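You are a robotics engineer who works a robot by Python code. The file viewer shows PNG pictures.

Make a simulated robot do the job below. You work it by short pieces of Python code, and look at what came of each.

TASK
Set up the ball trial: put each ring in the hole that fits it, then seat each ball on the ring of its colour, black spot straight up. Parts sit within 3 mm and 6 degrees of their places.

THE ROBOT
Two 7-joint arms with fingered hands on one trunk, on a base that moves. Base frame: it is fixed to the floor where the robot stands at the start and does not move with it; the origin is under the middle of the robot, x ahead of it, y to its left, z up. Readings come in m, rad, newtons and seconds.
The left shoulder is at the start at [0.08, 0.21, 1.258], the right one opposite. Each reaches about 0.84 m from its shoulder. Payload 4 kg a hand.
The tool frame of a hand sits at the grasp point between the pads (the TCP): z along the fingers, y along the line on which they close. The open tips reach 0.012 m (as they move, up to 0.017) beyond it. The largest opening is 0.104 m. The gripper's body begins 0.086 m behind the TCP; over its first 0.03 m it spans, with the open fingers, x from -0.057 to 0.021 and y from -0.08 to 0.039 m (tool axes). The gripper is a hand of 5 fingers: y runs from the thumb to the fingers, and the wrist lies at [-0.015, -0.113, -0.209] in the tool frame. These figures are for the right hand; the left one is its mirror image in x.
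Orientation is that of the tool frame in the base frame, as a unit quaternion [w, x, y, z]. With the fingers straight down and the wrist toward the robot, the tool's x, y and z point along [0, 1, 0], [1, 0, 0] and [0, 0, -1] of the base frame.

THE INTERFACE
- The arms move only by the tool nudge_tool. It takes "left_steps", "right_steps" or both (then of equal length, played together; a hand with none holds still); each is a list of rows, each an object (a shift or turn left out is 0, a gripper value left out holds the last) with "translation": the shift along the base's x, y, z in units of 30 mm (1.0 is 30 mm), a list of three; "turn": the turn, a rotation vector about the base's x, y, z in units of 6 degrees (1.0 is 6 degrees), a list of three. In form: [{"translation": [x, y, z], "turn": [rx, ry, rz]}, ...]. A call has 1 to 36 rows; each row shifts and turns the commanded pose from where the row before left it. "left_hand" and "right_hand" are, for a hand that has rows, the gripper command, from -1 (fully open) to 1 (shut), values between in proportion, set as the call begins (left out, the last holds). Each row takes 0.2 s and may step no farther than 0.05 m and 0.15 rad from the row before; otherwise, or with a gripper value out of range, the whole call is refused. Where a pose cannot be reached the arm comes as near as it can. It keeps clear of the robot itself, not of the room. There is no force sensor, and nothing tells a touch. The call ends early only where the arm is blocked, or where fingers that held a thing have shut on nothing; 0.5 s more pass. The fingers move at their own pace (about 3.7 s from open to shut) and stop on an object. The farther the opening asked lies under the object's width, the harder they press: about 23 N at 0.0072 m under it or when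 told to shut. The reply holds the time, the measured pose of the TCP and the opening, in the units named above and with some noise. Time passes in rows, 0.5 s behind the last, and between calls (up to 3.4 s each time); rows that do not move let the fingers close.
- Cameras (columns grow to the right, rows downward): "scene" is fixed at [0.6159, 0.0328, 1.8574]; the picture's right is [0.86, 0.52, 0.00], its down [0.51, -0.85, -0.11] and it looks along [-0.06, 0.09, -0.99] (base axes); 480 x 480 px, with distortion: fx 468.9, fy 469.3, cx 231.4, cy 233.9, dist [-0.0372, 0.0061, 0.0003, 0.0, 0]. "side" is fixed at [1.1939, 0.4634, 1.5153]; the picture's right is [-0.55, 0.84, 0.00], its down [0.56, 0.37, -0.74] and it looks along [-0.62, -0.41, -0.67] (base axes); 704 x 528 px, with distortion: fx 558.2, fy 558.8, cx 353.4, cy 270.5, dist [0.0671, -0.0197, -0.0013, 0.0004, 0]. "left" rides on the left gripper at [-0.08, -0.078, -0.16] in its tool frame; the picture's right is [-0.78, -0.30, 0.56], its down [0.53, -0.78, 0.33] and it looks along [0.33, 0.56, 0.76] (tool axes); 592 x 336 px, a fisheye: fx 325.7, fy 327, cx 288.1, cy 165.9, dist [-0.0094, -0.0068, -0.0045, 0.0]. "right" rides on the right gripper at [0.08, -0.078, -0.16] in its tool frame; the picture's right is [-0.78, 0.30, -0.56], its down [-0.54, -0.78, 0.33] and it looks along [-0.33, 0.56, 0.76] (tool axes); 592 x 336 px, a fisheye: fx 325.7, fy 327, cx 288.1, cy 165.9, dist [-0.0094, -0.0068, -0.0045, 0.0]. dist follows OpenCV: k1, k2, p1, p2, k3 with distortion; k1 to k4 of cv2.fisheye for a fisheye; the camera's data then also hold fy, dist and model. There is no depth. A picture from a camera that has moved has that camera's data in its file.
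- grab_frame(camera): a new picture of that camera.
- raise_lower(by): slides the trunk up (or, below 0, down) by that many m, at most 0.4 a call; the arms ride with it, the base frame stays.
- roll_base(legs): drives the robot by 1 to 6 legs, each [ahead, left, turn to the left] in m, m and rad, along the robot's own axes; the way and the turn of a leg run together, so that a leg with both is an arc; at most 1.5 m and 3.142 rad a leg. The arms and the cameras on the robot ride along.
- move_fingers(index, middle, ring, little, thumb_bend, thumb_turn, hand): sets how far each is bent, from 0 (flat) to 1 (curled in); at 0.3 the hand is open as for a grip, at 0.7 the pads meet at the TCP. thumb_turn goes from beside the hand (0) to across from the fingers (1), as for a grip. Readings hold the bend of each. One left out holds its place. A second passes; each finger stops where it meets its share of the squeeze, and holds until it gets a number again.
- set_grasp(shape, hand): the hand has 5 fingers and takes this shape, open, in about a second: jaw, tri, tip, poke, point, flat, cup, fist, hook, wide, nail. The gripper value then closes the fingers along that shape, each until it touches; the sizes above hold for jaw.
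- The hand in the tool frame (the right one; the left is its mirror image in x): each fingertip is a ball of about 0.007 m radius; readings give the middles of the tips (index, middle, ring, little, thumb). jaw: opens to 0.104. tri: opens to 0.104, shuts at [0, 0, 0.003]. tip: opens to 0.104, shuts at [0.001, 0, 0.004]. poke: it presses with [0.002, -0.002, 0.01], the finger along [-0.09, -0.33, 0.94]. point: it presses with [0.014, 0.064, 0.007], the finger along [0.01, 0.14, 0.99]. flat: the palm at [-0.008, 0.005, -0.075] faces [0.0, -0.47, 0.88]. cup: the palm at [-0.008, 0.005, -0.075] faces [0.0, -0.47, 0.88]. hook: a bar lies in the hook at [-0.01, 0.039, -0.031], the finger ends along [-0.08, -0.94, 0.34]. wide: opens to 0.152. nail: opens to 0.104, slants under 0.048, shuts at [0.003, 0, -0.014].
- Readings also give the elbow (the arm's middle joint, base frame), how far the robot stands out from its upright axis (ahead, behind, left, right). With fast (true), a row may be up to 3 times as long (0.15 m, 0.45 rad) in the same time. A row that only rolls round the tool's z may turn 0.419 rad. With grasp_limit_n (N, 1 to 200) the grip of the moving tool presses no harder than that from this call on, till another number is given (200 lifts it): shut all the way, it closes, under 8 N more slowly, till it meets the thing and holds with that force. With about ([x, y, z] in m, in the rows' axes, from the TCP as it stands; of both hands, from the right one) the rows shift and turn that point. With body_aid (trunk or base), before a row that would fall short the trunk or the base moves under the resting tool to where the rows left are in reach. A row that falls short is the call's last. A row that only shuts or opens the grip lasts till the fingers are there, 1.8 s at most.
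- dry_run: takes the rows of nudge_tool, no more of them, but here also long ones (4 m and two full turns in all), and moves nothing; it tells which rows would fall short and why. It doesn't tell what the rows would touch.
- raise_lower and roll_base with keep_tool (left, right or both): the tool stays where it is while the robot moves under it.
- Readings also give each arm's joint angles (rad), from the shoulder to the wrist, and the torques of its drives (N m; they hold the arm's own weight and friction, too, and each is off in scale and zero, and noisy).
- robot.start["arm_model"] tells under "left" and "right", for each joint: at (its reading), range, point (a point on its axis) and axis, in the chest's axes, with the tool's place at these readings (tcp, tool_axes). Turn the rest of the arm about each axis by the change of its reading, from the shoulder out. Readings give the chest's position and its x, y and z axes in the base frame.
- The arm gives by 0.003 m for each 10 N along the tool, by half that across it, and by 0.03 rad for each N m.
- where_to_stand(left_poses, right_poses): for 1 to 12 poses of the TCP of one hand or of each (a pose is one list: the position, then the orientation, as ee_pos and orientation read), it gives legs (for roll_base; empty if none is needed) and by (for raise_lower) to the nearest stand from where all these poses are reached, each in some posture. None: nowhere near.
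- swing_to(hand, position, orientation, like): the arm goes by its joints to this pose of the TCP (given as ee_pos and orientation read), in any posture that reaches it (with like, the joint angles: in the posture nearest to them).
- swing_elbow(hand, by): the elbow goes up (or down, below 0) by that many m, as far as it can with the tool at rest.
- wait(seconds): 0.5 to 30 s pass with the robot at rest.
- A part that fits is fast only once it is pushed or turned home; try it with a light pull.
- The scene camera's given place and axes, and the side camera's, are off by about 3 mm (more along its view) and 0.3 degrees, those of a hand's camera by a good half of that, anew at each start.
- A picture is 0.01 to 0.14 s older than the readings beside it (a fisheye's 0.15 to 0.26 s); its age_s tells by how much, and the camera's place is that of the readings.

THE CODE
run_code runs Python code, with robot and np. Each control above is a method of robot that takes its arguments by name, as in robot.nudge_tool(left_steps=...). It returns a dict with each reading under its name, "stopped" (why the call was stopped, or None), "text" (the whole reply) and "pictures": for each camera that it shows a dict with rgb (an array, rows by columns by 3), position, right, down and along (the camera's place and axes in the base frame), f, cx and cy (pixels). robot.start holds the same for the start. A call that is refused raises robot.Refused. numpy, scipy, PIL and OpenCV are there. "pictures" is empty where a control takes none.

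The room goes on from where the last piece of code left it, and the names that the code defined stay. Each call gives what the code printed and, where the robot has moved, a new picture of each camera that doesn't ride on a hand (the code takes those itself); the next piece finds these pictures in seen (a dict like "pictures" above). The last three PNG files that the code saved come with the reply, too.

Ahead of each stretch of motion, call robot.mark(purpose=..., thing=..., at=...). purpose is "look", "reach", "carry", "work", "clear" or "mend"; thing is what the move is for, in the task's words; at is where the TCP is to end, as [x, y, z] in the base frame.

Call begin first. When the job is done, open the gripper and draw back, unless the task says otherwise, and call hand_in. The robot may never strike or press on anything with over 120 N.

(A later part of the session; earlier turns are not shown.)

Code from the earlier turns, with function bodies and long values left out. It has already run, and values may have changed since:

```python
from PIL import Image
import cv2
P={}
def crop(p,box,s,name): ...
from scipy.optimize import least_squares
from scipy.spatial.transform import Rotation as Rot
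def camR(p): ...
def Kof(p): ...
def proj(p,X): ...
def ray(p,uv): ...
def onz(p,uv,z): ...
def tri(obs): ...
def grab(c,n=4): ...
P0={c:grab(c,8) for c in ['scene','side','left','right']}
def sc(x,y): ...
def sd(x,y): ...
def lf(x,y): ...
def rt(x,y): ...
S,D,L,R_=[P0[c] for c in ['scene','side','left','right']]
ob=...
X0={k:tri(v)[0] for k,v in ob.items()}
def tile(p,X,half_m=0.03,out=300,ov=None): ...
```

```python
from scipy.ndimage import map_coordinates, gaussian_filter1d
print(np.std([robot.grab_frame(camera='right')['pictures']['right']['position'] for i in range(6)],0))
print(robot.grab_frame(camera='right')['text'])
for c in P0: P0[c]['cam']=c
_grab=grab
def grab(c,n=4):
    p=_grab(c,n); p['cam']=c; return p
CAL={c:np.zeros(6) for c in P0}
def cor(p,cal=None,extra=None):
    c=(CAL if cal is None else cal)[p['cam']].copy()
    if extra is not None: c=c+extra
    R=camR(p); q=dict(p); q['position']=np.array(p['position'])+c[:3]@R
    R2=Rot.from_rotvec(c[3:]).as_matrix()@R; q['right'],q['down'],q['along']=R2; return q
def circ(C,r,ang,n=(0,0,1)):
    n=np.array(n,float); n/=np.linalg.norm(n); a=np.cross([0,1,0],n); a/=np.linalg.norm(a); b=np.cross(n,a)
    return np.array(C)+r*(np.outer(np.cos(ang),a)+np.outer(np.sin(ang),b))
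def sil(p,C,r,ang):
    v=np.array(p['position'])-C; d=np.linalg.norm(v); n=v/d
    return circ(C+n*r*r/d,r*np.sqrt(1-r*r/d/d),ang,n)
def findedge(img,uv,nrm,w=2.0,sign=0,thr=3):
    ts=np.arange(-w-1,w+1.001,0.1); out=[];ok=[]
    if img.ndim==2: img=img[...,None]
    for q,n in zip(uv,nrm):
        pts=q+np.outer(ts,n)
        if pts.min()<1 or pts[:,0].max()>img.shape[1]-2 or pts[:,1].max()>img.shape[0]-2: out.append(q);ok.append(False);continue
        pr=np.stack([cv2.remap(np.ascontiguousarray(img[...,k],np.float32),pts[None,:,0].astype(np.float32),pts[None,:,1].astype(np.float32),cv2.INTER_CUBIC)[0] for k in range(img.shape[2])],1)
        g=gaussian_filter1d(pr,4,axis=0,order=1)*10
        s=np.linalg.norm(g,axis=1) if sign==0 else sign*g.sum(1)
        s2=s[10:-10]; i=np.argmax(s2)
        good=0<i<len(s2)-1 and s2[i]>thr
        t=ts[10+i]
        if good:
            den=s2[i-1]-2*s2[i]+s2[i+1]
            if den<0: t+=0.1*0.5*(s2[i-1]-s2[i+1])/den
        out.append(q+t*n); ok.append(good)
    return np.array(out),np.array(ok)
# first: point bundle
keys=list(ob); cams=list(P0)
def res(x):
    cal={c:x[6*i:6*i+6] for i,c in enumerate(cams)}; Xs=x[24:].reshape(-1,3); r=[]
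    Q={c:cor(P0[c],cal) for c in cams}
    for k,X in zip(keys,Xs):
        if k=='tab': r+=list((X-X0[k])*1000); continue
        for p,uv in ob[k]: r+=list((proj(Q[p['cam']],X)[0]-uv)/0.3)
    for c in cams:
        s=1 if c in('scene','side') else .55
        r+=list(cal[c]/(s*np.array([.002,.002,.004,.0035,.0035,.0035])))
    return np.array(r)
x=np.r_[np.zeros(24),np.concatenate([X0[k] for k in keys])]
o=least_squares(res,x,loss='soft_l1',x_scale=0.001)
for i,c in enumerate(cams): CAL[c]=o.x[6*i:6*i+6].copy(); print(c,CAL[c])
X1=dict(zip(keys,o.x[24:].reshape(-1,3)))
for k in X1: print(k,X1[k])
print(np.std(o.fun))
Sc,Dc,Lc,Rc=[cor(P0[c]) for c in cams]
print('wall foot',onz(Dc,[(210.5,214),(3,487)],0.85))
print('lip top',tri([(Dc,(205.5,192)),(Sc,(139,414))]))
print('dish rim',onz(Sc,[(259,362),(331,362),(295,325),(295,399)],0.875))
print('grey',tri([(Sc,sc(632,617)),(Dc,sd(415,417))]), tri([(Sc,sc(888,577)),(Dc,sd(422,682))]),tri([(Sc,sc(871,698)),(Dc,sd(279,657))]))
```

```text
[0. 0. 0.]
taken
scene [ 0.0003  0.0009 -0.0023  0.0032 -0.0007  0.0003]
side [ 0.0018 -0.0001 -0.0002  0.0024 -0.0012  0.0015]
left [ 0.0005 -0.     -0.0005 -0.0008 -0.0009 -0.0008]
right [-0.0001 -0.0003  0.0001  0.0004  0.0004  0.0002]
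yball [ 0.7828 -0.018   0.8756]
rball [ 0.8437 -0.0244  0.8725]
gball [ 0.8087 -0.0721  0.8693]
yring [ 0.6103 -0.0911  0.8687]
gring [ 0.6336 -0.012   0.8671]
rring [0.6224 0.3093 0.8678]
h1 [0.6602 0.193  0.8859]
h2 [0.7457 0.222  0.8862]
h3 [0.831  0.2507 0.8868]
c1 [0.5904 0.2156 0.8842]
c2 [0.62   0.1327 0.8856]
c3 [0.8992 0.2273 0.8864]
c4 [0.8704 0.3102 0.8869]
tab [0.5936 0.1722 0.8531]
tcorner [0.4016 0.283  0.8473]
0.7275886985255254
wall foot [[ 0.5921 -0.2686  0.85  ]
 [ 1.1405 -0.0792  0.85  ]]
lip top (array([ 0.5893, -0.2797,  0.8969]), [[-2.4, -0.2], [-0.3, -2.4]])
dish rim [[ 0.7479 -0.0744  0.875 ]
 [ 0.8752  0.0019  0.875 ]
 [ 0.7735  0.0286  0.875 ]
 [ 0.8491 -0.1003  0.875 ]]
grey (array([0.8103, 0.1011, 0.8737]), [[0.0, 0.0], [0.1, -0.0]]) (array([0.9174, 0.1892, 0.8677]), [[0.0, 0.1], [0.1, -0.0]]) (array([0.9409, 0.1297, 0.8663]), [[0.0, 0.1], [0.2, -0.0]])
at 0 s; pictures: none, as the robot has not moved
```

```python
AM=robot.start['arm_model']; st=robot.start
def rotm(ax,a):
    x,y,z=ax; c=np.cos(a); s=np.sin(a); C=1-c
    return np.array([[c+x*x*C,x*y*C-z*s,x*z*C+y*s],[y*x*C+z*s,c+y*y*C,y*z*C-x*s],[z*x*C-y*s,z*y*C+x*s,c+z*z*C]])
ARM={}
for h in AM:
    m=AM[h]; ax=np.array(m['axis']); ax/=np.linalg.norm(ax,axis=1,keepdims=True)
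    u,s,vt=np.linalg.svd(np.array(m['tool_axes']).T)
    ARM[h]=dict(at=np.array(m['at']),rng=np.array(m['range']),pt=np.array(m['point']),ax=ax,tcp=np.array(m['tcp']),R=u@vt)
def fk(h,q):
    m=ARM[h]; R=np.eye(3); t=np.zeros(3); pts=[];axs=[]
    for i in range(7):
        pts.append(R@m['pt'][i]+t); axs.append(R@m['ax'][i])
        Ri=rotm(m['ax'][i],q[i]-m['at'][i]); t=t+R@(m['pt'][i]-Ri@m['pt'][i]); R=R@Ri
    return R@m['tcp']+t,R@m['R'],np.array(pts),np.array(axs)
def logm(R):
    v=np.array([R[2,1]-R[1,2],R[0,2]-R[2,0],R[1,0]-R[0,1]])/2; s=np.linalg.norm(v); c=(np.trace(R)-1)/2
    if s<1e-9: return v if c>0 else Rot.from_matrix(R).as_rotvec()
    return v/s*np.arctan2(s,c)
def ik(h,p,R,q0,chest,it=60,marg=0.04):
    cp,cR=chest; p=cR.T@(np.array(p)-cp); R=cR.T@R; q=np.array(q0,float); lo=ARM[h]['rng'][:,0]+marg; hi=ARM[h]['rng'][:,1]-marg
    q=np.clip(q,lo,hi)
    for k in range(it):
        t,Rq,pts,axs=fk(h,q); e=np.r_[p-t,0.25*logm(R@Rq.T)]; n=np.linalg.norm(e)
        if n<2e-4: break
        J=np.r_[np.cross(axs,t-pts).T,0.25*axs.T]
        if n>0.15: e=e*0.15/n
        dq=J.T@np.linalg.solve(J@J.T+4e-4*np.eye(6),e)
        bad=((q<=lo)&(dq<0))|((q>=hi)&(dq>0))
        if bad.any():
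            J[:,bad]=0; dq=J.T@np.linalg.solve(J@J.T+4e-4*np.eye(6),e)
        qn=np.clip(q+dq,lo,hi)
        if np.abs(qn-q).max()<2e-4: break
        q=qn
    return q,n,pts@cR.T+cp
def q2R(q): return Rot.from_quat([q[1],q[2],q[3],q[0]]).as_matrix()
def R2q(R):
    q=Rot.from_matrix(R).as_quat(); return [float(q[3]),float(q[0]),float(q[1]),float(q[2])]
def chest_of(r): 
    u,s,vt=np.linalg.svd(np.array(r['chest axes']).T); return np.array(r['chest position']),u@vt
Rz=lambda d: rotm((0,0,1),np.radians(d)); Ry=lambda d: rotm((0,1,0),np.radians(d)); Rx=lambda d: rotm((1,0,0),np.radians(d))
RD=np.array([[0,1,0],[1,0,0],[0,0,-1.]])
ch=chest_of(st)
for h in ARM:
    t,R,pts,axs=fk(h,st[h+'_joint angles']); print(h,ch[1]@t+ch[0],st[h+'_ee_pos']); print((pts-t)@R)
import time
for nm,h,p in [('gring','right',X1['gring']),('yring','right',X1['yring']),('h1','right',X1['h1']),('h3','right',X1['h3']),('rring','left',X1['rring']),('h2','left',X1['h2']),('h3','left',X1['h3']),('rball','right',X1['rball']),('rball','left',X1['rball'])]:
    for yaw in [-30,0,30,60]:
        t0=time.time();q,n,pts=ik(h,p,Rz(yaw)@RD,st[h+'_joint angles'],ch); print(nm,h,yaw,round(n,4),np.round(q,2),np.round(pts[3],2),round(time.time()-t0,3))
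import os; print(os.cpu_count())
try:
    import numba; print('numba')
except Exception as e: print(e)
```

```text
left [0.5128 0.2909 1.1535] [0.5165, 0.2912, 1.1512]
[[-0.0806 -0.4323 -0.1762]
 [-0.0805 -0.4325 -0.1062]
 [-0.0359 -0.3689 -0.0607]
 [ 0.0693 -0.2327  0.0613]
 [ 0.0454 -0.2057 -0.0298]
 [ 0.015  -0.1135 -0.2092]
 [ 0.015  -0.0714 -0.1533]]
right [ 0.533  -0.1358  1.1089] [0.5361, -0.1353, 1.1071]
[[-0.0745 -0.4523 -0.2209]
 [-0.0745 -0.4524 -0.1509]
 [-0.038  -0.3907 -0.0965]
 [ 0.0495 -0.2608  0.0449]
 [ 0.0237 -0.2247 -0.0426]
 [-0.0151 -0.1135 -0.2092]
 [-0.015  -0.0713 -0.1533]]
gring right -30 0.0 [-0.69  0.88  0.5   0.77 -0.9  -1.18  0.97] [ 0.24 -0.06  1.05] 0.004
gring right 0 0.0001 [-0.64  0.76  0.51  0.98 -0.5  -1.04  0.26] [ 0.23 -0.09  1.03] 0.001
gring right 30 0.0001 [-0.51  0.77  0.51  0.96 -0.06 -1.07 -0.48] [ 0.25 -0.11  1.03] 0.001
gring right 60 0.0001 [-0.35  0.91  0.48  0.71  0.2  -1.23 -1.1 ] [ 0.29 -0.12  1.06] 0.001
yring right -30 0.0001 [-0.68  0.69  0.57  1.11 -0.78 -1.22  0.74] [ 0.21 -0.09  1.02] 0.001
yring right 0 0.0 [-0.6   0.61  0.58  1.24 -0.35 -1.11  0.05] [ 0.21 -0.11  1.  ] 0.001
yring right 30 0.0 [-0.45  0.65  0.58  1.17  0.04 -1.21 -0.65] [ 0.23 -0.13  1.01] 0.001
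yring right 60 0.0 [-0.27  0.8   0.53  0.93  0.23 -1.41 -1.22] [ 0.27 -0.15  1.04] 0.001
h1 right -30 0.0566 [-0.76  1.27  0.38  0.07 -1.04 -1.06  1.48] [ 0.28 -0.01  1.15] 0.002
h1 right 0 0.0246 [-0.7   1.26  0.3   0.07 -0.82 -0.81  0.94] [ 0.29 -0.03  1.15] 0.001
h1 right 30 0.0134 [-0.61  1.26  0.32  0.07 -0.38 -0.66  0.1 ] [ 0.31 -0.04  1.15] 0.001
h1 right 60 0.0293 [-0.53  1.26  0.38  0.07  0.08 -0.74 -0.78] [ 0.32 -0.06  1.15] 0.001
h3 right -30 0.1898 [-0.64  1.28  0.31  0.07 -0.99 -0.75  1.45] [ 0.3  -0.04  1.15] 0.002
h3 right 0 0.1659 [-0.6   1.26  0.26  0.07 -0.8  -0.54  0.91] [ 0.31 -0.05  1.15] 0.002
h3 right 30 0.1598 [-0.55  1.26  0.35  0.07 -0.39 -0.41  0.06] [ 0.31 -0.06  1.15] 0.002
h3 right 60 0.1737 [-0.49  1.27 -0.12  0.07  0.58 -0.49 -0.81] [ 0.33 -0.08  1.15] 0.01
rring left -30 0.0 [ 0.62  0.79 -0.55  0.95  0.82 -1.16 -0.77] [0.24 0.33 1.03] 0.001
rring left 0 0.0001 [ 0.59  0.66 -0.58  1.16  0.39 -1.08 -0.06] [0.22 0.31 1.01] 0.001
rring left 30 0.0002 [ 0.48  0.65 -0.61  1.18 -0.02 -1.2   0.65] [0.23 0.3  1.01] 0.001
rring left 60 0.0 [ 0.3   0.76 -0.57  1.01 -0.22 -1.44  1.23] [0.26 0.28 1.03] 0.001
h2 left -30 0.004 [ 0.16  1.26 -0.47  0.07  0.96 -0.84 -0.89] [0.36 0.26 1.15] 0.001
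h2 left 0 0.0 [ 0.17  1.09 -0.55  0.45  0.44 -0.83  0.08] [0.33 0.26 1.11] 0.001
h2 left 30 0.0001 [ 0.04  1.14 -0.56  0.35  0.04 -0.96  0.85] [0.34 0.23 1.12] 0.001
h2 left 60 0.019 [-0.11  1.26 -0.52  0.07 -0.15 -1.1   1.42] [0.36 0.19 1.15] 0.002
h3 left -30 0.0724 [ 0.17  1.27 -0.45  0.07  0.95 -0.7  -0.92] [0.36 0.27 1.15] 0.002
h3 left 0 0.0518 [ 0.1   1.26 -0.48  0.07  0.52 -0.57 -0.08] [0.36 0.25 1.15] 0.001
h3 left 30 0.0555 [ 0.02  1.26 -0.56  0.07  0.07 -0.69  0.8 ] [0.36 0.23 1.15] 0.002
h3 left 60 0.0816 [-0.04  1.27 -0.53  0.07 -0.16 -0.93  1.39] [0.36 0.21 1.15] 0.002
rball right -30 0.0984 [-0.33  1.24  0.41  0.07 -1.02 -0.72  1.14] [ 0.34 -0.11  1.15] 0.002
rball right 0 0.0822 [-0.27  1.24  0.41  0.07 -0.66 -0.53  0.41] [ 0.35 -0.13  1.14] 0.002
rball right 30 0.0893 [-0.2   1.24  0.48  0.07 -0.14 -0.54 -0.55] [ 0.35 -0.15  1.14] 0.002
rball right 60 0.1163 [-0.15  1.25  0.51  0.07  0.15 -0.73 -1.24] [ 0.36 -0.16  1.15] 0.002
rball left -30 0.0981 [-0.23  1.24 -0.58  0.07  0.79 -0.5  -0.37] [0.35 0.16 1.15] 0.002
rball left 0 0.0938 [-0.29  1.24 -0.68  0.07  0.29 -0.54  0.59] [0.35 0.14 1.15] 0.002
rball left 30 0.1119 [-0.35  1.25 -0.65  0.07 -0.02 -0.75  1.26] [0.35 0.12 1.15] 0.002
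rball left 60 0.1449 [-0.39  1.27 -0.57  0.07 -0.13 -0.99  1.71] [0.34 0.11 1.15] 0.002
2
No module named 'numba'
at 0 s; pictures: none, as the robot has not moved
```

```python
W=dict(zt=0.848,zb=0.886,rh=0.020,hd=0.0075,zd=0.854)
for k,r in [('h1',.0128),('h2',.0156),('h3',.0184),('gring',.0122),('rring',.015),('yring',.0178)]:
    W[k+'x'],W[k+'y']=X1[k][:2]; W[k+'r']=r
for k,r in [('gring',.009),('rring',.011),('yring',.0135)]: W[k+'i']=r
for k,r in [('gball',.0155),('rball',.019),('yball',.0228)]:
    W[k+'x'],W[k+'y'],W[k+'z']=X1[k]; W[k+'r']=r
for k in ['c1','c2','c3','c4']: W[k+'x'],W[k+'y']=X1[k][:2]
def feat(W,p,f,t):
    kind,k=f
    if kind=='hole': return circ([W[k+'x'],W[k+'y'],W['zb']],W[k+'r'],t)
    if kind=='holeb': return circ([W[k+'x'],W[k+'y'],W['zb']-W['hd']],W[k+'r'],t)
    if kind=='rin': return circ([W[k+'x'],W[k+'y'],W['zt']+W['rh']],W[k+'i'],t)
    if kind=='rtop': return circ([W[k+'x'],W[k+'y'],W['zt']+W['rh']],W[k+'r'],t)
    if kind=='rbot': return circ([W[k+'x'],W[k+'y'],W['zt']],W[k+'r'],t)
    if kind=='ball': return sil(p,np.array([W[k+'x'],W[k+'y'],W[k+'z']]),W[k+'r'],t)
    if kind=='line':
        a,b=k[:2],k[2:]; A=np.array([W[a+'x'],W[a+'y'],W['zb']]);B=np.array([W[b+'x'],W[b+'y'],W['zb']]); return A+np.outer(t,B-A)
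PICS={}; OBS=[]; EX={}
def cp_(pid): return cor(PICS[pid],extra=EX.get(pid))
def measure(pid,names,w=1.5,keep=None):
    global OBS
    p=cp_(pid); img=PICS[pid]['rgbf'].astype(np.float32)
    for k in names:
        OBS=[o for o in OBS if not(o['pid']==pid and o['f'][1]==k)]
        if k[0]=='c': fs=[(('line',k),np.linspace(.06,.94,24))]
        else:
            C=np.array([W[k+'x'],W[k+'y'],0.87]); v=p['position']-C; az=np.arctan2(v[1],v[0]); d=np.linalg.norm(v); sn=np.hypot(*v[:2])/d
            n=int(np.clip(2*np.pi*W[k+'r']/d*p['f']/1.5,20,60)); full=np.linspace(0,2*np.pi,n,endpoint=False); half=np.linspace(-1.4,1.4,n//2)
            if k[0]=='h':
                fs=[(('hole',k),full)]
                if W['hd']*sn/d*p['f']>3: fs.append((('holeb',k),az+np.pi+half*.4))
            elif 'ring' in k:
                fs=[(('rin',k),full),(('rtop',k),az+np.pi+half)]
                if sn>.3: fs.append((('rbot',k),az+half))
            else: fs=[(('ball',k),full)]
        for f,t in fs:
            uv=proj(p,feat(W,p,f,t)); tg=proj(p,feat(W,p,f,t+1e-3))-uv; tg/=np.linalg.norm(tg,axis=1,keepdims=True); nr=np.c_[tg[:,1],-tg[:,0]]
            e,ok=findedge(img,uv,nr,w)
            if keep is not None: ok&=keep(e)
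            if ok.sum()>=5: OBS.append(dict(pid=pid,f=f,t=t[ok],uv=e[ok],n=nr[ok]))
def show(pid,k,half=0.03,out=300,X=None):
    p=cp_(pid); ov=[]
    for o in OBS:
        if o['pid']==pid and (o['f'][1]==k or X is not None): ov+=[(o['uv'],(255,0,255)),(proj(p,feat(W,p,o['f'],o['t'])),(0,255,255))]
    if X is None: X=[W[k+'x'],W[k+'y'],W['zb'] if k[0]=='h' else W.get(k+'z',W['zt']+.01)]
    return tile(p,X,half,out,ov)
EXS=np.array([.0003,.0003,.0003,.001,.001,.001])
def bundle(verbose=True):
    wk=list(W); hp=[i for i in PICS if PICS[i]['cam'] in('left','right') and any(o['pid']==i for o in OBS)]
    W0=np.array([W[k] for k in wk])
    x0=np.r_[np.concatenate([CAL[c] for c in cams]),W0,np.concatenate([EX.get(i,np.zeros(6)) for i in hp])]
    def un(x): return {c:x[6*i:6*i+6] for i,c in enumerate(cams)},dict(zip(wk,x[24:24+len(wk)])),dict(zip(hp,x[24+len(wk):].reshape(-1,6)))
    used=set(o['pid'] for o in OBS)
    def res(x):
        cal,w,ex=un(x); Q={i:cor(PICS[i],cal,ex.get(i)) for i in used}; r=[]
        for o in OBS:
            p=Q[o['pid']]; e=((proj(p,feat(w,p,o['f'],o['t']))-o['uv'])*o['n']).sum(1)
            e=0.4*np.arcsinh(e/0.4); m=e.mean(); r+=[(e-m)/0.4,[m/0.25]]
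        for c in cams:
            s=1 if c in('scene','side') else .55
            r.append(cal[c]/(s*np.array([.002,.002,.004,.0035,.0035,.0035])))
        for i in hp: r.append(ex[i]/EXS)
        r.append((x[24:24+len(wk)]-W0)/0.02)
        return np.concatenate(r)
    o=least_squares(res,x0,x_scale=0.001,max_nfev=8,diff_step=None)
    cal,w,ex=un(o.x); CAL.update({c:v.copy() for c,v in cal.items()}); W.update({k:float(v) for k,v in w.items()}); EX.update({i:v.copy() for i,v in ex.items()})
    sd_=np.sqrt(np.diag(np.linalg.inv(o.jac.T@o.jac)))
    if verbose:
        print('rms',np.std(o.fun))
        for i,c in enumerate(cams): print(c,CAL[c]*1000,np.round(sd_[6*i:6*i+6]*1000,1))
        print('; '.join(f'{k} {W[k]*1000:.2f}±{s*1000:.2f}' for k,s in zip(wk,sd_[24:])))
        for i in hp: print(i,np.round(EX[i]*1000,2))
for c in cams: PICS[c+'0']=P0[c]
lines=['c1c2','c2c3','c3c4','c4c1']; allp=['h1','h2','h3','gring','rring','yring','gball','rball','yball']
VIS={'scene0':allp+lines,'side0':allp+['c1c2','c2c3','c3c4'],'left0':allp[:6]+['yball','c2c3','c3c4'],'right0':['h1','gring','yring','gball','rball','yball','c4c1']}
for it in range(2):
    for i,v in VIS.items(): measure(i,v,2 if it==0 else 1.2)
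    bundle(it==1)
Image.fromarray(np.vstack([np.hstack([show(c+'0',k,out=200) for k in allp]) for c in cams])).save('a.png')
TY=np.arctan2(W['h3y']-W['h1y'],W['h3x']-W['h1x']); RT=Rz(np.degrees(TY)); print(np.degrees(TY))
Sc,Dc,Lc,Rc=[cp_(c+'0') for c in cams]
for z in (0.05,0.15,0.25): print('base',z,onz(Sc,[(157,213),(141,156),(129,265)],z)@RT)
print('base vertex',tri([(Sc,(141,156)),(Dc,(521,316))]))
print('door',onz(Dc,[(358,200),(400,115)],0)@RT)
print('bar',[onz(Rc,[rt(170,1165)],z)@RT for z in (0.1,0.2,0.3,0.5)])
print('table corner',X1['tcorner']@RT,onz(Dc,[(210.5,214),(3,487)],0.848)@RT)
```

```text
rms 0.37798866348238835
scene [ 0.4166  0.7172 -2.7192  3.2327 -0.8635 -0.1827] [1.7 1.7 2.  1.8 1.8 1.3]
side [ 1.5719 -0.0919 -1.6149  1.8385 -1.7038  3.1523] [1.3 1.6 2.4 1.3 1.3 1.2]
left [ 0.7822 -0.3274 -1.0964  0.2413 -0.4556 -0.2235] [0.9 0.9 1.2 1.4 1.4 1.3]
right [-0.5098 -0.3414 -0.0486  0.8007 -0.1438 -1.0861] [0.9 0.9 1.2 1.6 1.5 1.4]
zt 848.07±1.92; zb 886.79±1.73; rh 20.00±0.46; hd 8.59±0.34; zd 854.00±20.00; h1x 660.07±1.10; h1y 193.04±0.91; h1r 12.93±0.21; h2x 745.51±1.23; h2y 221.91±0.95; h2r 15.51±0.23; h3x 830.76±1.39; h3y 250.81±1.01; h3r 18.27±0.24; gringx 634.47±1.10; gringy -11.91±0.97; gringr 9.64±0.25; rringx 622.55±1.09; rringy 310.41±1.09; rringr 11.56±0.30; yringx 611.08±1.10; yringy -91.57±1.11; yringr 16.91±0.22; gringi 8.96±0.23; rringi 10.68±0.31; yringi 13.74±0.23; gballx 808.14±1.42; gbally -72.62±1.11; gballz 869.41±1.80; gballr 15.39±0.31; rballx 843.54±1.48; rbally -24.55±1.05; rballz 872.93±1.79; rballr 18.80±0.35; yballx 782.58±1.34; ybally -18.03±1.01; yballz 875.70±1.78; yballr 22.95±0.26; c1x 591.65±1.16; c1y 217.03±1.05; c2x 620.00±1.16; c2y 132.74±0.93; c3x 899.41±1.58; c3y 226.90±1.04; c4x 871.04±1.52; c4y 310.93±1.25
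left0 [ 0.06 -0.02 -0.02  0.07 -0.12 -0.06]
right0 [-0.04 -0.03 -0.    0.22 -0.04 -0.29]
18.69928118412495
base 0.05 [[ 0.253   0.0414  0.05  ]
 [ 0.1381  0.2498  0.05  ]
 [ 0.1938 -0.1791  0.05  ]]
base 0.15 [[ 0.2719  0.0298  0.15  ]
 [ 0.1634  0.2268  0.15  ]
 [ 0.216  -0.1784  0.15  ]]
base 0.25 [[ 0.2908  0.0183  0.25  ]
 [ 0.1886  0.2037  0.25  ]
 [ 0.2381 -0.1778  0.25  ]]
base vertex (array([0.1699, 0.2547, 0.4862]), [[1.2, -12.2], [-15.3, 0.7]])
door [[-0.8351 -0.4663  0.    ]
 [-1.7264 -0.441   0.    ]]
bar [array([[ 0.5331, -0.1544,  0.1   ]]), array([[ 0.5231, -0.1582,  0.2   ]]), array([[ 0.5131, -0.1619,  0.3   ]]), array([[ 0.4931, -0.1695,  0.5   ]])]
table corner [0.4711 0.1394 0.8473] [[ 0.4718 -0.4462  0.848 ]
 [ 1.0548 -0.4418  0.848 ]]
at 0 s; pictures: a.png
```

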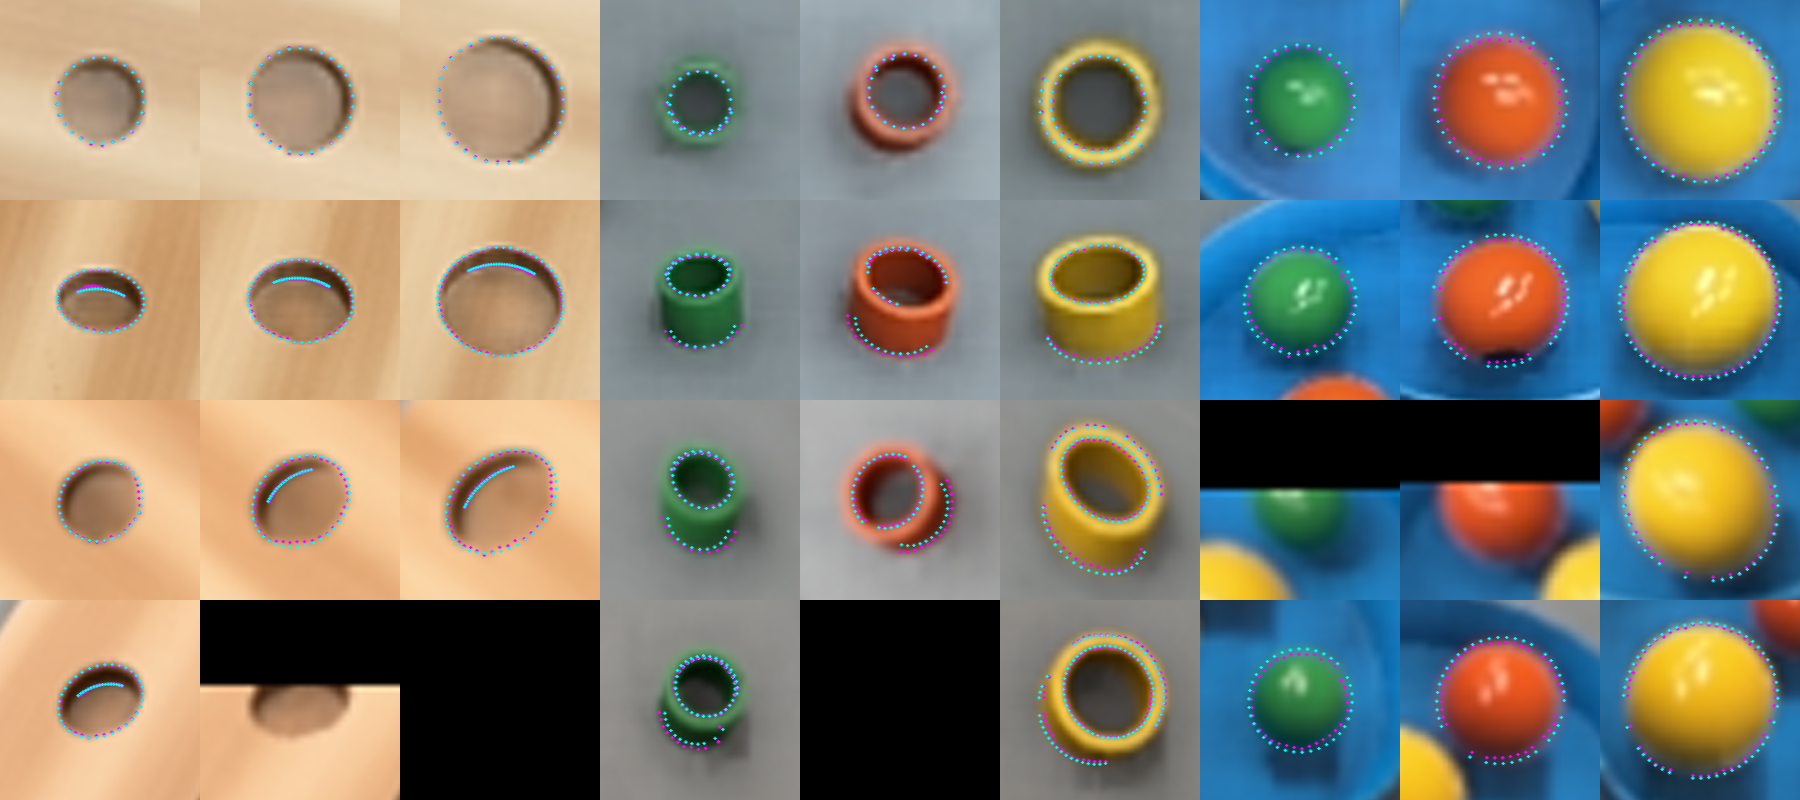

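```python
def measure(pid,names,w=1.5,keep=None):
    global OBS
    p=cp_(pid); img=PICS[pid]['rgbf'].astype(np.float32); chroma=img-(img@np.array([.299,.587,.114],np.float32))[...,None]
    for k in names:
        OBS=[o for o in OBS if not(o['pid']==pid and o['f'][1]==k)]
        if k[0]=='c': fs=[(('line',k),np.linspace(.06,.94,24))]
        else:
            C=np.array([W[k+'x'],W[k+'y'],0.87]); v=p['position']-C; az=np.arctan2(v[1],v[0]); d=np.linalg.norm(v); sn=np.hypot(*v[:2])/d
            n=int(np.clip(2*np.pi*W[k+'r']/d*p['f']/1.5,20,60)); full=np.linspace(0,2*np.pi,n,endpoint=False); half=np.linspace(-1.4,1.4,n//2)
            if k[0]=='h':
                fs=[(('hole',k),full)]
                if W['hd']*sn/d*p['f']>3: fs.append((('holeb',k),az+np.pi+half*.4))
            elif 'ring' in k:
                fs=[(('rin',k),full),(('rtop',k),az+np.pi+half)]
                if sn>.3: fs.append((('rbot',k),az+half))
            else: fs=[(('ball',k),full)]
        for f,t in fs:
            uv=proj(p,feat(W,p,f,t)); tg=proj(p,feat(W,p,f,t+1e-3))-uv; tg/=np.linalg.norm(tg,axis=1,keepdims=True); nr=np.c_[tg[:,1],-tg[:,0]]
            e,ok=findedge(chroma if f[0] in('rtop','rbot') else img,uv,nr,w,thr=2)
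            if keep is not None: ok&=keep(e)
            if ok.sum()>=5: OBS.append(dict(pid=pid,f=f,t=t[ok],uv=e[ok],n=nr[ok]))
W.update(gringr=.0122,rringr=.015,yringr=.0177)
for i,v in VIS.items(): measure(i,v,1.2)
bundle()
def Rt(psi,b=0,a=0): return RT@Rz(psi)@Rx(b)@Ry(a)@RD
def P_(k,z): return np.array([W[k+'x'],W[k+'y'],z])
def stand(a,b,hd,dz): return (RT@np.array([a,b,1.2587+dz])+Rz(hd)@[.004,0,0],Rz(hd))
tests=[('right','yring',.872,0,0),('right','gring',.872,0,0),('right','h1',.91,10,0),('right','h3',.91,10,0),('right','h3',.92,10,45),('right','h3',.92,20,-45),('right','h2',.92,20,-45),('right','rball',.873,-30,-40),('right','rball',.873,-50,-30),('right','gball',.873,0,10),('right','yball',.875,-60,0),('right','yball',.875,60,0),('left','rring',.872,-20,0),('left','h2',.91,-20,0)]
for sdd in [(.15,-.05,18.7,-.05),(.15,-.05,35,-.05),(.15,-.05,45,-.05)]:
    print(sdd)
    for h,k,z,psi,b in tests:
        q,n,pts=ik(h,P_(k,z),Rt(psi,b),st[h+'_joint angles'],stand(*sdd)); print(' ',h,k,psi,b,round(n,3),np.round(q,2),np.round(pts[3]@RT,2))
print(robot.dry_run(right_steps=[{'translation':[3,3,-4]}])['text'])
```

```text
rms 0.3540409403121893
scene [ 0.2249  0.5415 -2.4083  3.5024 -1.1256 -0.5766] [1.7 1.6 2.  1.7 1.8 1.3]
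side [ 1.6146  0.1106 -1.5783  1.3872 -1.5443  2.7497] [1.3 1.6 2.4 1.3 1.3 1.2]
left [ 0.7809 -0.3093 -1.237   0.0383 -0.5167 -0.0159] [0.9 0.9 1.2 1.4 1.4 1.3]
right [-0.4307 -0.3833  0.0948  0.754  -0.0256 -1.0872] [0.9 0.9 1.2 1.6 1.5 1.4]
zt 850.51±1.88; zb 886.96±1.72; rh 17.99±0.37; hd 8.63±0.35; zd 854.00±20.00; h1x 660.09±1.09; h1y 192.89±0.91; h1r 12.93±0.21; h2x 745.54±1.22; h2y 221.76±0.95; h2r 15.53±0.25; h3x 830.79±1.39; h3y 250.64±1.00; h3r 18.32±0.25; gringx 634.52±1.10; gringy -12.01±0.96; gringr 12.09±0.21; rringx 622.74±1.07; rringy 310.45±1.08; rringr 14.51±0.24; yringx 611.01±1.09; yringy -91.56±1.11; yringr 16.99±0.20; gringi 9.07±0.23; rringi 11.16±0.26; yringi 13.71±0.23; gballx 808.12±1.41; gbally -72.72±1.11; gballz 869.47±1.78; gballr 15.65±0.34; rballx 843.47±1.48; rbally -24.58±1.05; rballz 873.10±1.78; rballr 18.94±0.37; yballx 782.50±1.33; ybally -18.09±1.00; yballz 875.97±1.76; yballr 23.19±0.28; c1x 592.12±1.15; c1y 216.99±1.05; c2x 620.43±1.16; c2y 132.60±0.92; c3x 899.41±1.57; c3y 226.70±1.04; c4x 871.04±1.51; c4y 310.72±1.24
left0 [ 0.06 -0.02 -0.02  0.01 -0.14 -0.  ]
right0 [-0.03 -0.03  0.    0.2  -0.01 -0.29]
(0.15, -0.05, 18.7, -0.05)
  right yring 0 0 0.0 [-0.71 -0.1   0.84  2.17  0.14 -1.46 -0.07] [ 0.19 -0.28  0.91]
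  right gring 0 0 0.0 [-0.78  0.12  0.7   2.02 -0.11 -1.47  0.03] [ 0.24 -0.24  0.91]
  right h1 10 0 0.0 [-0.83  0.64  0.46  1.51 -0.38 -1.44  0.11] [ 0.33 -0.13  0.96]
  right h3 10 0 0.0 [-0.46  1.18  0.42  0.51 -0.45 -1.01  0.1 ] [ 0.47 -0.13  1.08]
  right h3 10 45 0.0 [-0.27  1.14  0.83  0.46  0.19 -1.03 -0.27] [ 0.48 -0.17  1.07]
  right h3 20 -45 0.0 [-0.59  1.27  0.03  0.15 -0.98 -1.01  0.32] [ 0.46 -0.1   1.1 ]
  right h2 20 -45 0.0 [-0.72  0.87  0.07  0.89 -0.91 -1.28  0.08] [ 0.39 -0.12  1.  ]
  right rball -30 -40 0.0 [-0.33  1.    0.29  0.57 -1.15 -1.42  0.54] [ 0.46 -0.18  1.03]
  right rball -50 -30 0.0 [-0.26  1.18  0.4   0.29 -1.18 -1.51  0.91] [ 0.49 -0.18  1.08]
  right gball 0 10 0.0 [-0.21  0.69  0.78  1.39 -0.01 -1.41 -0.51] [ 0.4  -0.21  0.97]
  right yball -60 0 0.0 [-0.56  0.74  0.62  1.27 -0.95 -1.49  0.92] [ 0.39 -0.15  0.98]
  right yball 60 0 0.0 [-0.05  0.82  0.57  1.1   0.23 -1.73 -1.37] [ 0.44 -0.24  0.99]
  left rring -20 0 0.0 [ 0.5   0.49 -0.72  1.64  0.38 -1.36 -0.04] [0.34 0.23 0.94]
  left h2 -20 0 0.0 [ 0.08  0.88 -0.7   1.19  0.4  -1.27  0.25] [0.45 0.19 1.01]
(0.15, -0.05, 35, -0.05)
  right yring 0 0 0.0 [-0.55 -0.54  0.97  2.3   0.39 -1.3   0.12] [ 0.17 -0.34  0.96]
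  right gring 0 0 0.0 [-0.66 -0.18  0.87  2.21  0.05 -1.45  0.14] [ 0.24 -0.27  0.92]
  right h1 10 0 0.0 [-0.7   0.48  0.59  1.78 -0.37 -1.52  0.08] [ 0.35 -0.12  0.94]
  right h3 10 0 0.0 [-0.31  0.95  0.56  1.   -0.43 -1.2  -0.06] [ 0.47 -0.09  1.02]
  right h3 10 45 0.0 [-0.15  0.97  0.95  0.92  0.19 -1.29 -0.29] [ 0.5  -0.11  1.03]
  right h3 20 -45 0.0 [-0.38  0.91  0.17  0.83 -0.94 -1.18  0.02] [ 0.46 -0.09  1.01]
  right h2 20 -45 0.0 [-0.53  0.67  0.17  1.24 -0.93 -1.37 -0.04] [ 0.4  -0.1   0.96]
  right rball -30 -40 0.0 [-0.13  0.76  0.41  1.01 -1.16 -1.45  0.33] [ 0.46 -0.14  0.98]
  right rball -50 -30 0.0 [-0.09  0.9   0.51  0.86 -1.2  -1.56  0.64] [ 0.49 -0.14  1.01]
  right gball 0 10 0.0 [ 0.04  0.62  0.95  1.57  0.03 -1.54 -0.65] [ 0.44 -0.17  0.96]
  right yball -60 0 0.0 [-0.38  0.59  0.76  1.54 -0.91 -1.52  0.79] [ 0.4  -0.12  0.95]
  right yball 60 0 0.0 [ 0.2   0.72  0.7   1.33  0.21 -1.89 -1.46] [ 0.47 -0.2   0.97]
  left rring -20 0 0.0 [ 0.14  0.71 -0.78  1.37  0.48 -1.24  0.04] [0.33 0.26 0.97]
  left h2 -20 0 0.0 [-0.3   1.09 -0.74  0.81  0.53 -1.09  0.2 ] [0.43 0.18 1.06]
(0.15, -0.05, 45, -0.05)
  right yring 0 0 0.0 [-0.15 -0.62  0.93  2.33  0.53 -1.24 -0.04] [ 0.16 -0.3   0.97]
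  right gring 0 0 0.0 [-0.57 -0.44  0.95  2.29  0.21 -1.37  0.27] [ 0.23 -0.31  0.94]
  right h1 10 0 0.0 [-0.6   0.38  0.68  1.92 -0.34 -1.56  0.05] [ 0.35 -0.11  0.93]
  right h3 10 0 0.0 [-0.2   0.86  0.64  1.2  -0.41 -1.27 -0.15] [ 0.48 -0.06  1.  ]
  right h3 10 45 0.0 [-0.03  0.91  1.03  1.1   0.19 -1.41 -0.32] [ 0.51 -0.08  1.02]
  right h3 20 -45 0.0 [-0.25  0.78  0.24  1.07 -0.93 -1.21 -0.09] [ 0.46 -0.07  0.98]
  right h2 20 -45 0.0 [-0.41  0.55  0.23  1.43 -0.93 -1.39 -0.1 ] [ 0.4  -0.09  0.94]
  right rball -30 -40 0.0 [ 0.    0.66  0.5   1.19 -1.16 -1.43  0.23] [ 0.46 -0.12  0.96]
  right rball -50 -30 0.0 [ 0.04  0.8   0.59  1.06 -1.21 -1.55  0.53] [ 0.5  -0.11  0.99]
  right gball 0 10 0.0 [ 0.24  0.61  1.03  1.63  0.05 -1.61 -0.75] [ 0.47 -0.15  0.96]
  right yball -60 0 0.0 [-0.25  0.52  0.86  1.67 -0.87 -1.52  0.7 ] [ 0.41 -0.1   0.94]
  right yball 60 0 0.0 [ 0.42  0.68  0.73  1.41  0.23 -1.97 -1.52] [ 0.49 -0.18  0.97]
  left rring -20 0 0.0 [-0.09  0.84 -0.8   1.18  0.56 -1.15  0.03] [0.32 0.26 1.  ]
  left h2 -20 0 0.0 [-0.56  1.23 -0.74  0.48  0.64 -0.95  0.09] [0.41 0.16 1.1 ]
every row is in reach
right fingertips at the last pose, as now bent (base frame): [[0.683, -0.04, 0.984], [0.684, -0.057, 0.983], [0.684, -0.074, 0.987], [0.682, -0.089, 1.006], [0.566, -0.046, 0.985]]
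at 0 s; pictures: scene, side
```

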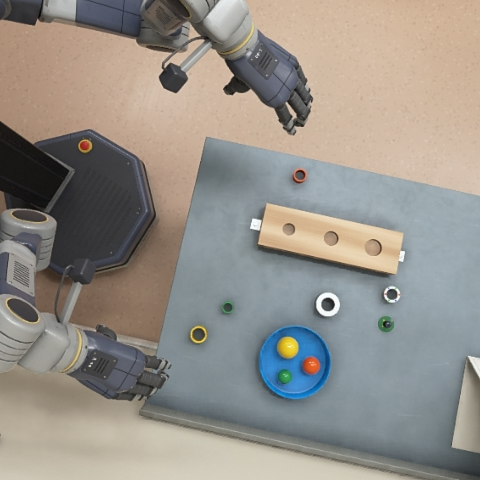

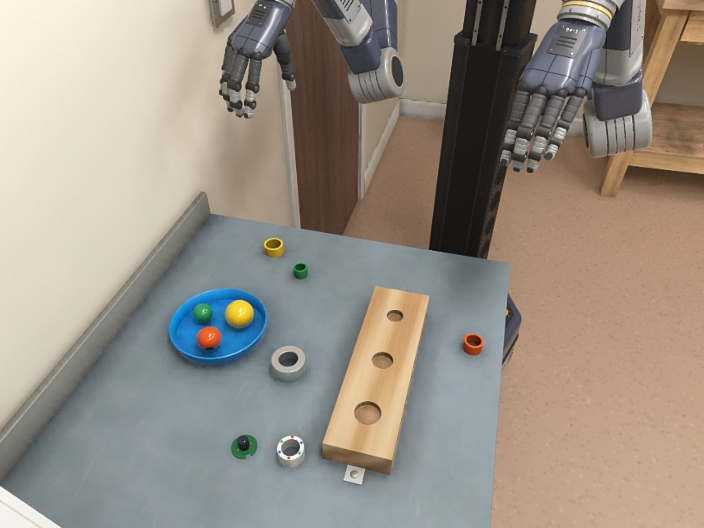

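```python
def brief(r,hs=('left','right')):
    print('t',r['time'],'stopped',r['stopped'])
    for h in hs:
        print(h,r[h+'_ee_pos'],r[h+'_orientation'],'w',r[h+'_gripper_width'],'bend',r[h+'_bend']); print('  tips',r[h+'_fingertips']); print('  q',r[h+'_joint angles'],'elbow',r[h+'_elbow'],'tau',r[h+'_joint torques'])
robot.mark(purpose='reach',thing='red ring',at=[0.6227,0.3104,0.873])
r=robot.roll_base(legs=[[0.153,-0.048,0.58]])
print(r['text']); print(r['pictures'].keys())
r=robot.set_grasp(shape='tri',hand='left')
r=robot.set_grasp(shape='tri',hand='right')
brief(r); LAST=r
for c in ['left','right']: PICS[c+'1']=grab(c,4)
for h in ['left','right']:
    for rr,p in [(st,P0[h]),(r,PICS[h+'1'])]:
        R=q2R(rr[h+'_orientation']); print(h,(p['position']-rr[h+'_ee_pos'])@R,(camR(p)@R).ravel())
Image.fromarray(np.vstack([PICS['left1']['rgb'],PICS['right1']['rgb']])).resize((1184,1344),Image.BICUBIC).save('c.png')
```

```text
time: 2.5
left_ee_pos: [0.4284, 0.5274, 1.1508]
left_orientation: [-0.001, 0.474, 0.881, -0.002]
left_gripper_width: 0.1035
left_shape: jaw
left_bend: [0.3, 0.3, 0.3, 0.3, 0.3, 0.97]
left_fingertips: [[-0.0055, 0.058, 0.0033], [0.0103, 0.0594, 0.0041], [0.0281, 0.0603, -0.0003], [0.0431, 0.0569, -0.019], [0.0002, -0.0589, 0.0025]]
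left_joint angles: [0.613, 1.042, -0.398, 1.77, 0.574, -2.016, 0.164]
left_joint torques: [0.18, 12.73, 1.32, 2.6, 0.07, 0.77, 0.08]
left_elbow: [0.1949, 0.455, 1.0912]
right_ee_pos: [0.6809, 0.1823, 1.1059]
right_orientation: [0.0, 0.473, 0.881, -0.002]
right_gripper_width: 0.1037
right_shape: jaw
right_bend: [0.3, 0.3, 0.3, 0.3, 0.3, 0.97]
right_fingertips: [[0.0062, 0.0582, 0.0027], [-0.0103, 0.0585, 0.0031], [-0.0276, 0.0584, -0.0002], [-0.0435, 0.0566, -0.0183], [0.0003, -0.0587, 0.002]]
right_joint angles: [-0.532, 0.923, 0.464, 1.766, -0.459, -1.901, -0.201]
right_joint torques: [1.48, 13.6, -2.28, 1.84, 0.04, 0.56, 0.18]
right_elbow: [0.4314, 0.0792, 1.0658]
trunk travel left (down, up): [-0.633, 0.207]
robot x, y, heading: [0.1563, 0.0004, 0.584]
stands out: [0.613, 0.27, 0.426, 0.297]
chest position: [0.1613, 0.0018, 1.2578]
chest axes: [[0.8348, 0.5506, -0.0034], [-0.5506, 0.8348, -0.0009], [0.0023, 0.0026, 1.0]]
dict_keys([])
t 4.3 stopped None
left [0.4279, 0.5268, 1.1507] [-0.001, 0.474, 0.881, -0.001] w 0.102 bend [0.31, 0.3, 0.95, 0.96, 0.3, 0.97]
  tips [[-0.0087, 0.058, 0.0031], [0.0084, 0.0589, 0.0047], [0.0247, -0.0072, -0.055], [0.0361, -0.0095, -0.0602], [-0.0006, -0.0599, 0.0016]]
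  q [0.613, 1.042, -0.398, 1.77, 0.574, -2.016, 0.164] elbow [0.1949, 0.455, 1.0912] tau [0.04, 12.32, 1.1, 2.22, 0.03, 0.85, 0.07]
right [0.6794, 0.1814, 1.1072] [0.0, 0.473, 0.881, -0.001] w 0.1023 bend [0.31, 0.3, 0.93, 0.92, 0.3, 0.97]
  tips [[0.007, 0.0585, 0.0032], [-0.0083, 0.0587, 0.0039], [-0.0256, -0.0079, -0.0525], [-0.0366, -0.0093, -0.0555], [0.0003, -0.0587, 0.002]]
  q [-0.534, 0.923, 0.464, 1.768, -0.459, -1.901, -0.201] elbow [0.4314, 0.0792, 1.0658] tau [1.75, 13.23, -2.4, 1.33, 0.06, 0.67, 0.24]
left [-0.0777 -0.0796 -0.161 ] [-0.7758 -0.2954  0.5575  0.5346 -0.777   0.3323  0.335   0.5559  0.7608]
left [-0.0783 -0.0764 -0.1618] [-0.7767 -0.2954  0.5564  0.5345 -0.7764  0.3338  0.3334  0.5567  0.7609]
right [ 0.0801 -0.0784 -0.1599] [-0.7761  0.2966 -0.5565 -0.5352 -0.7765  0.3325 -0.3334  0.5559  0.7614]
right [ 0.0801 -0.0765 -0.1591] [-0.7761  0.2929 -0.5584 -0.5329 -0.778   0.3326 -0.337   0.5558  0.76  ]
at 4 s; pictures: scene, side, c.png
```

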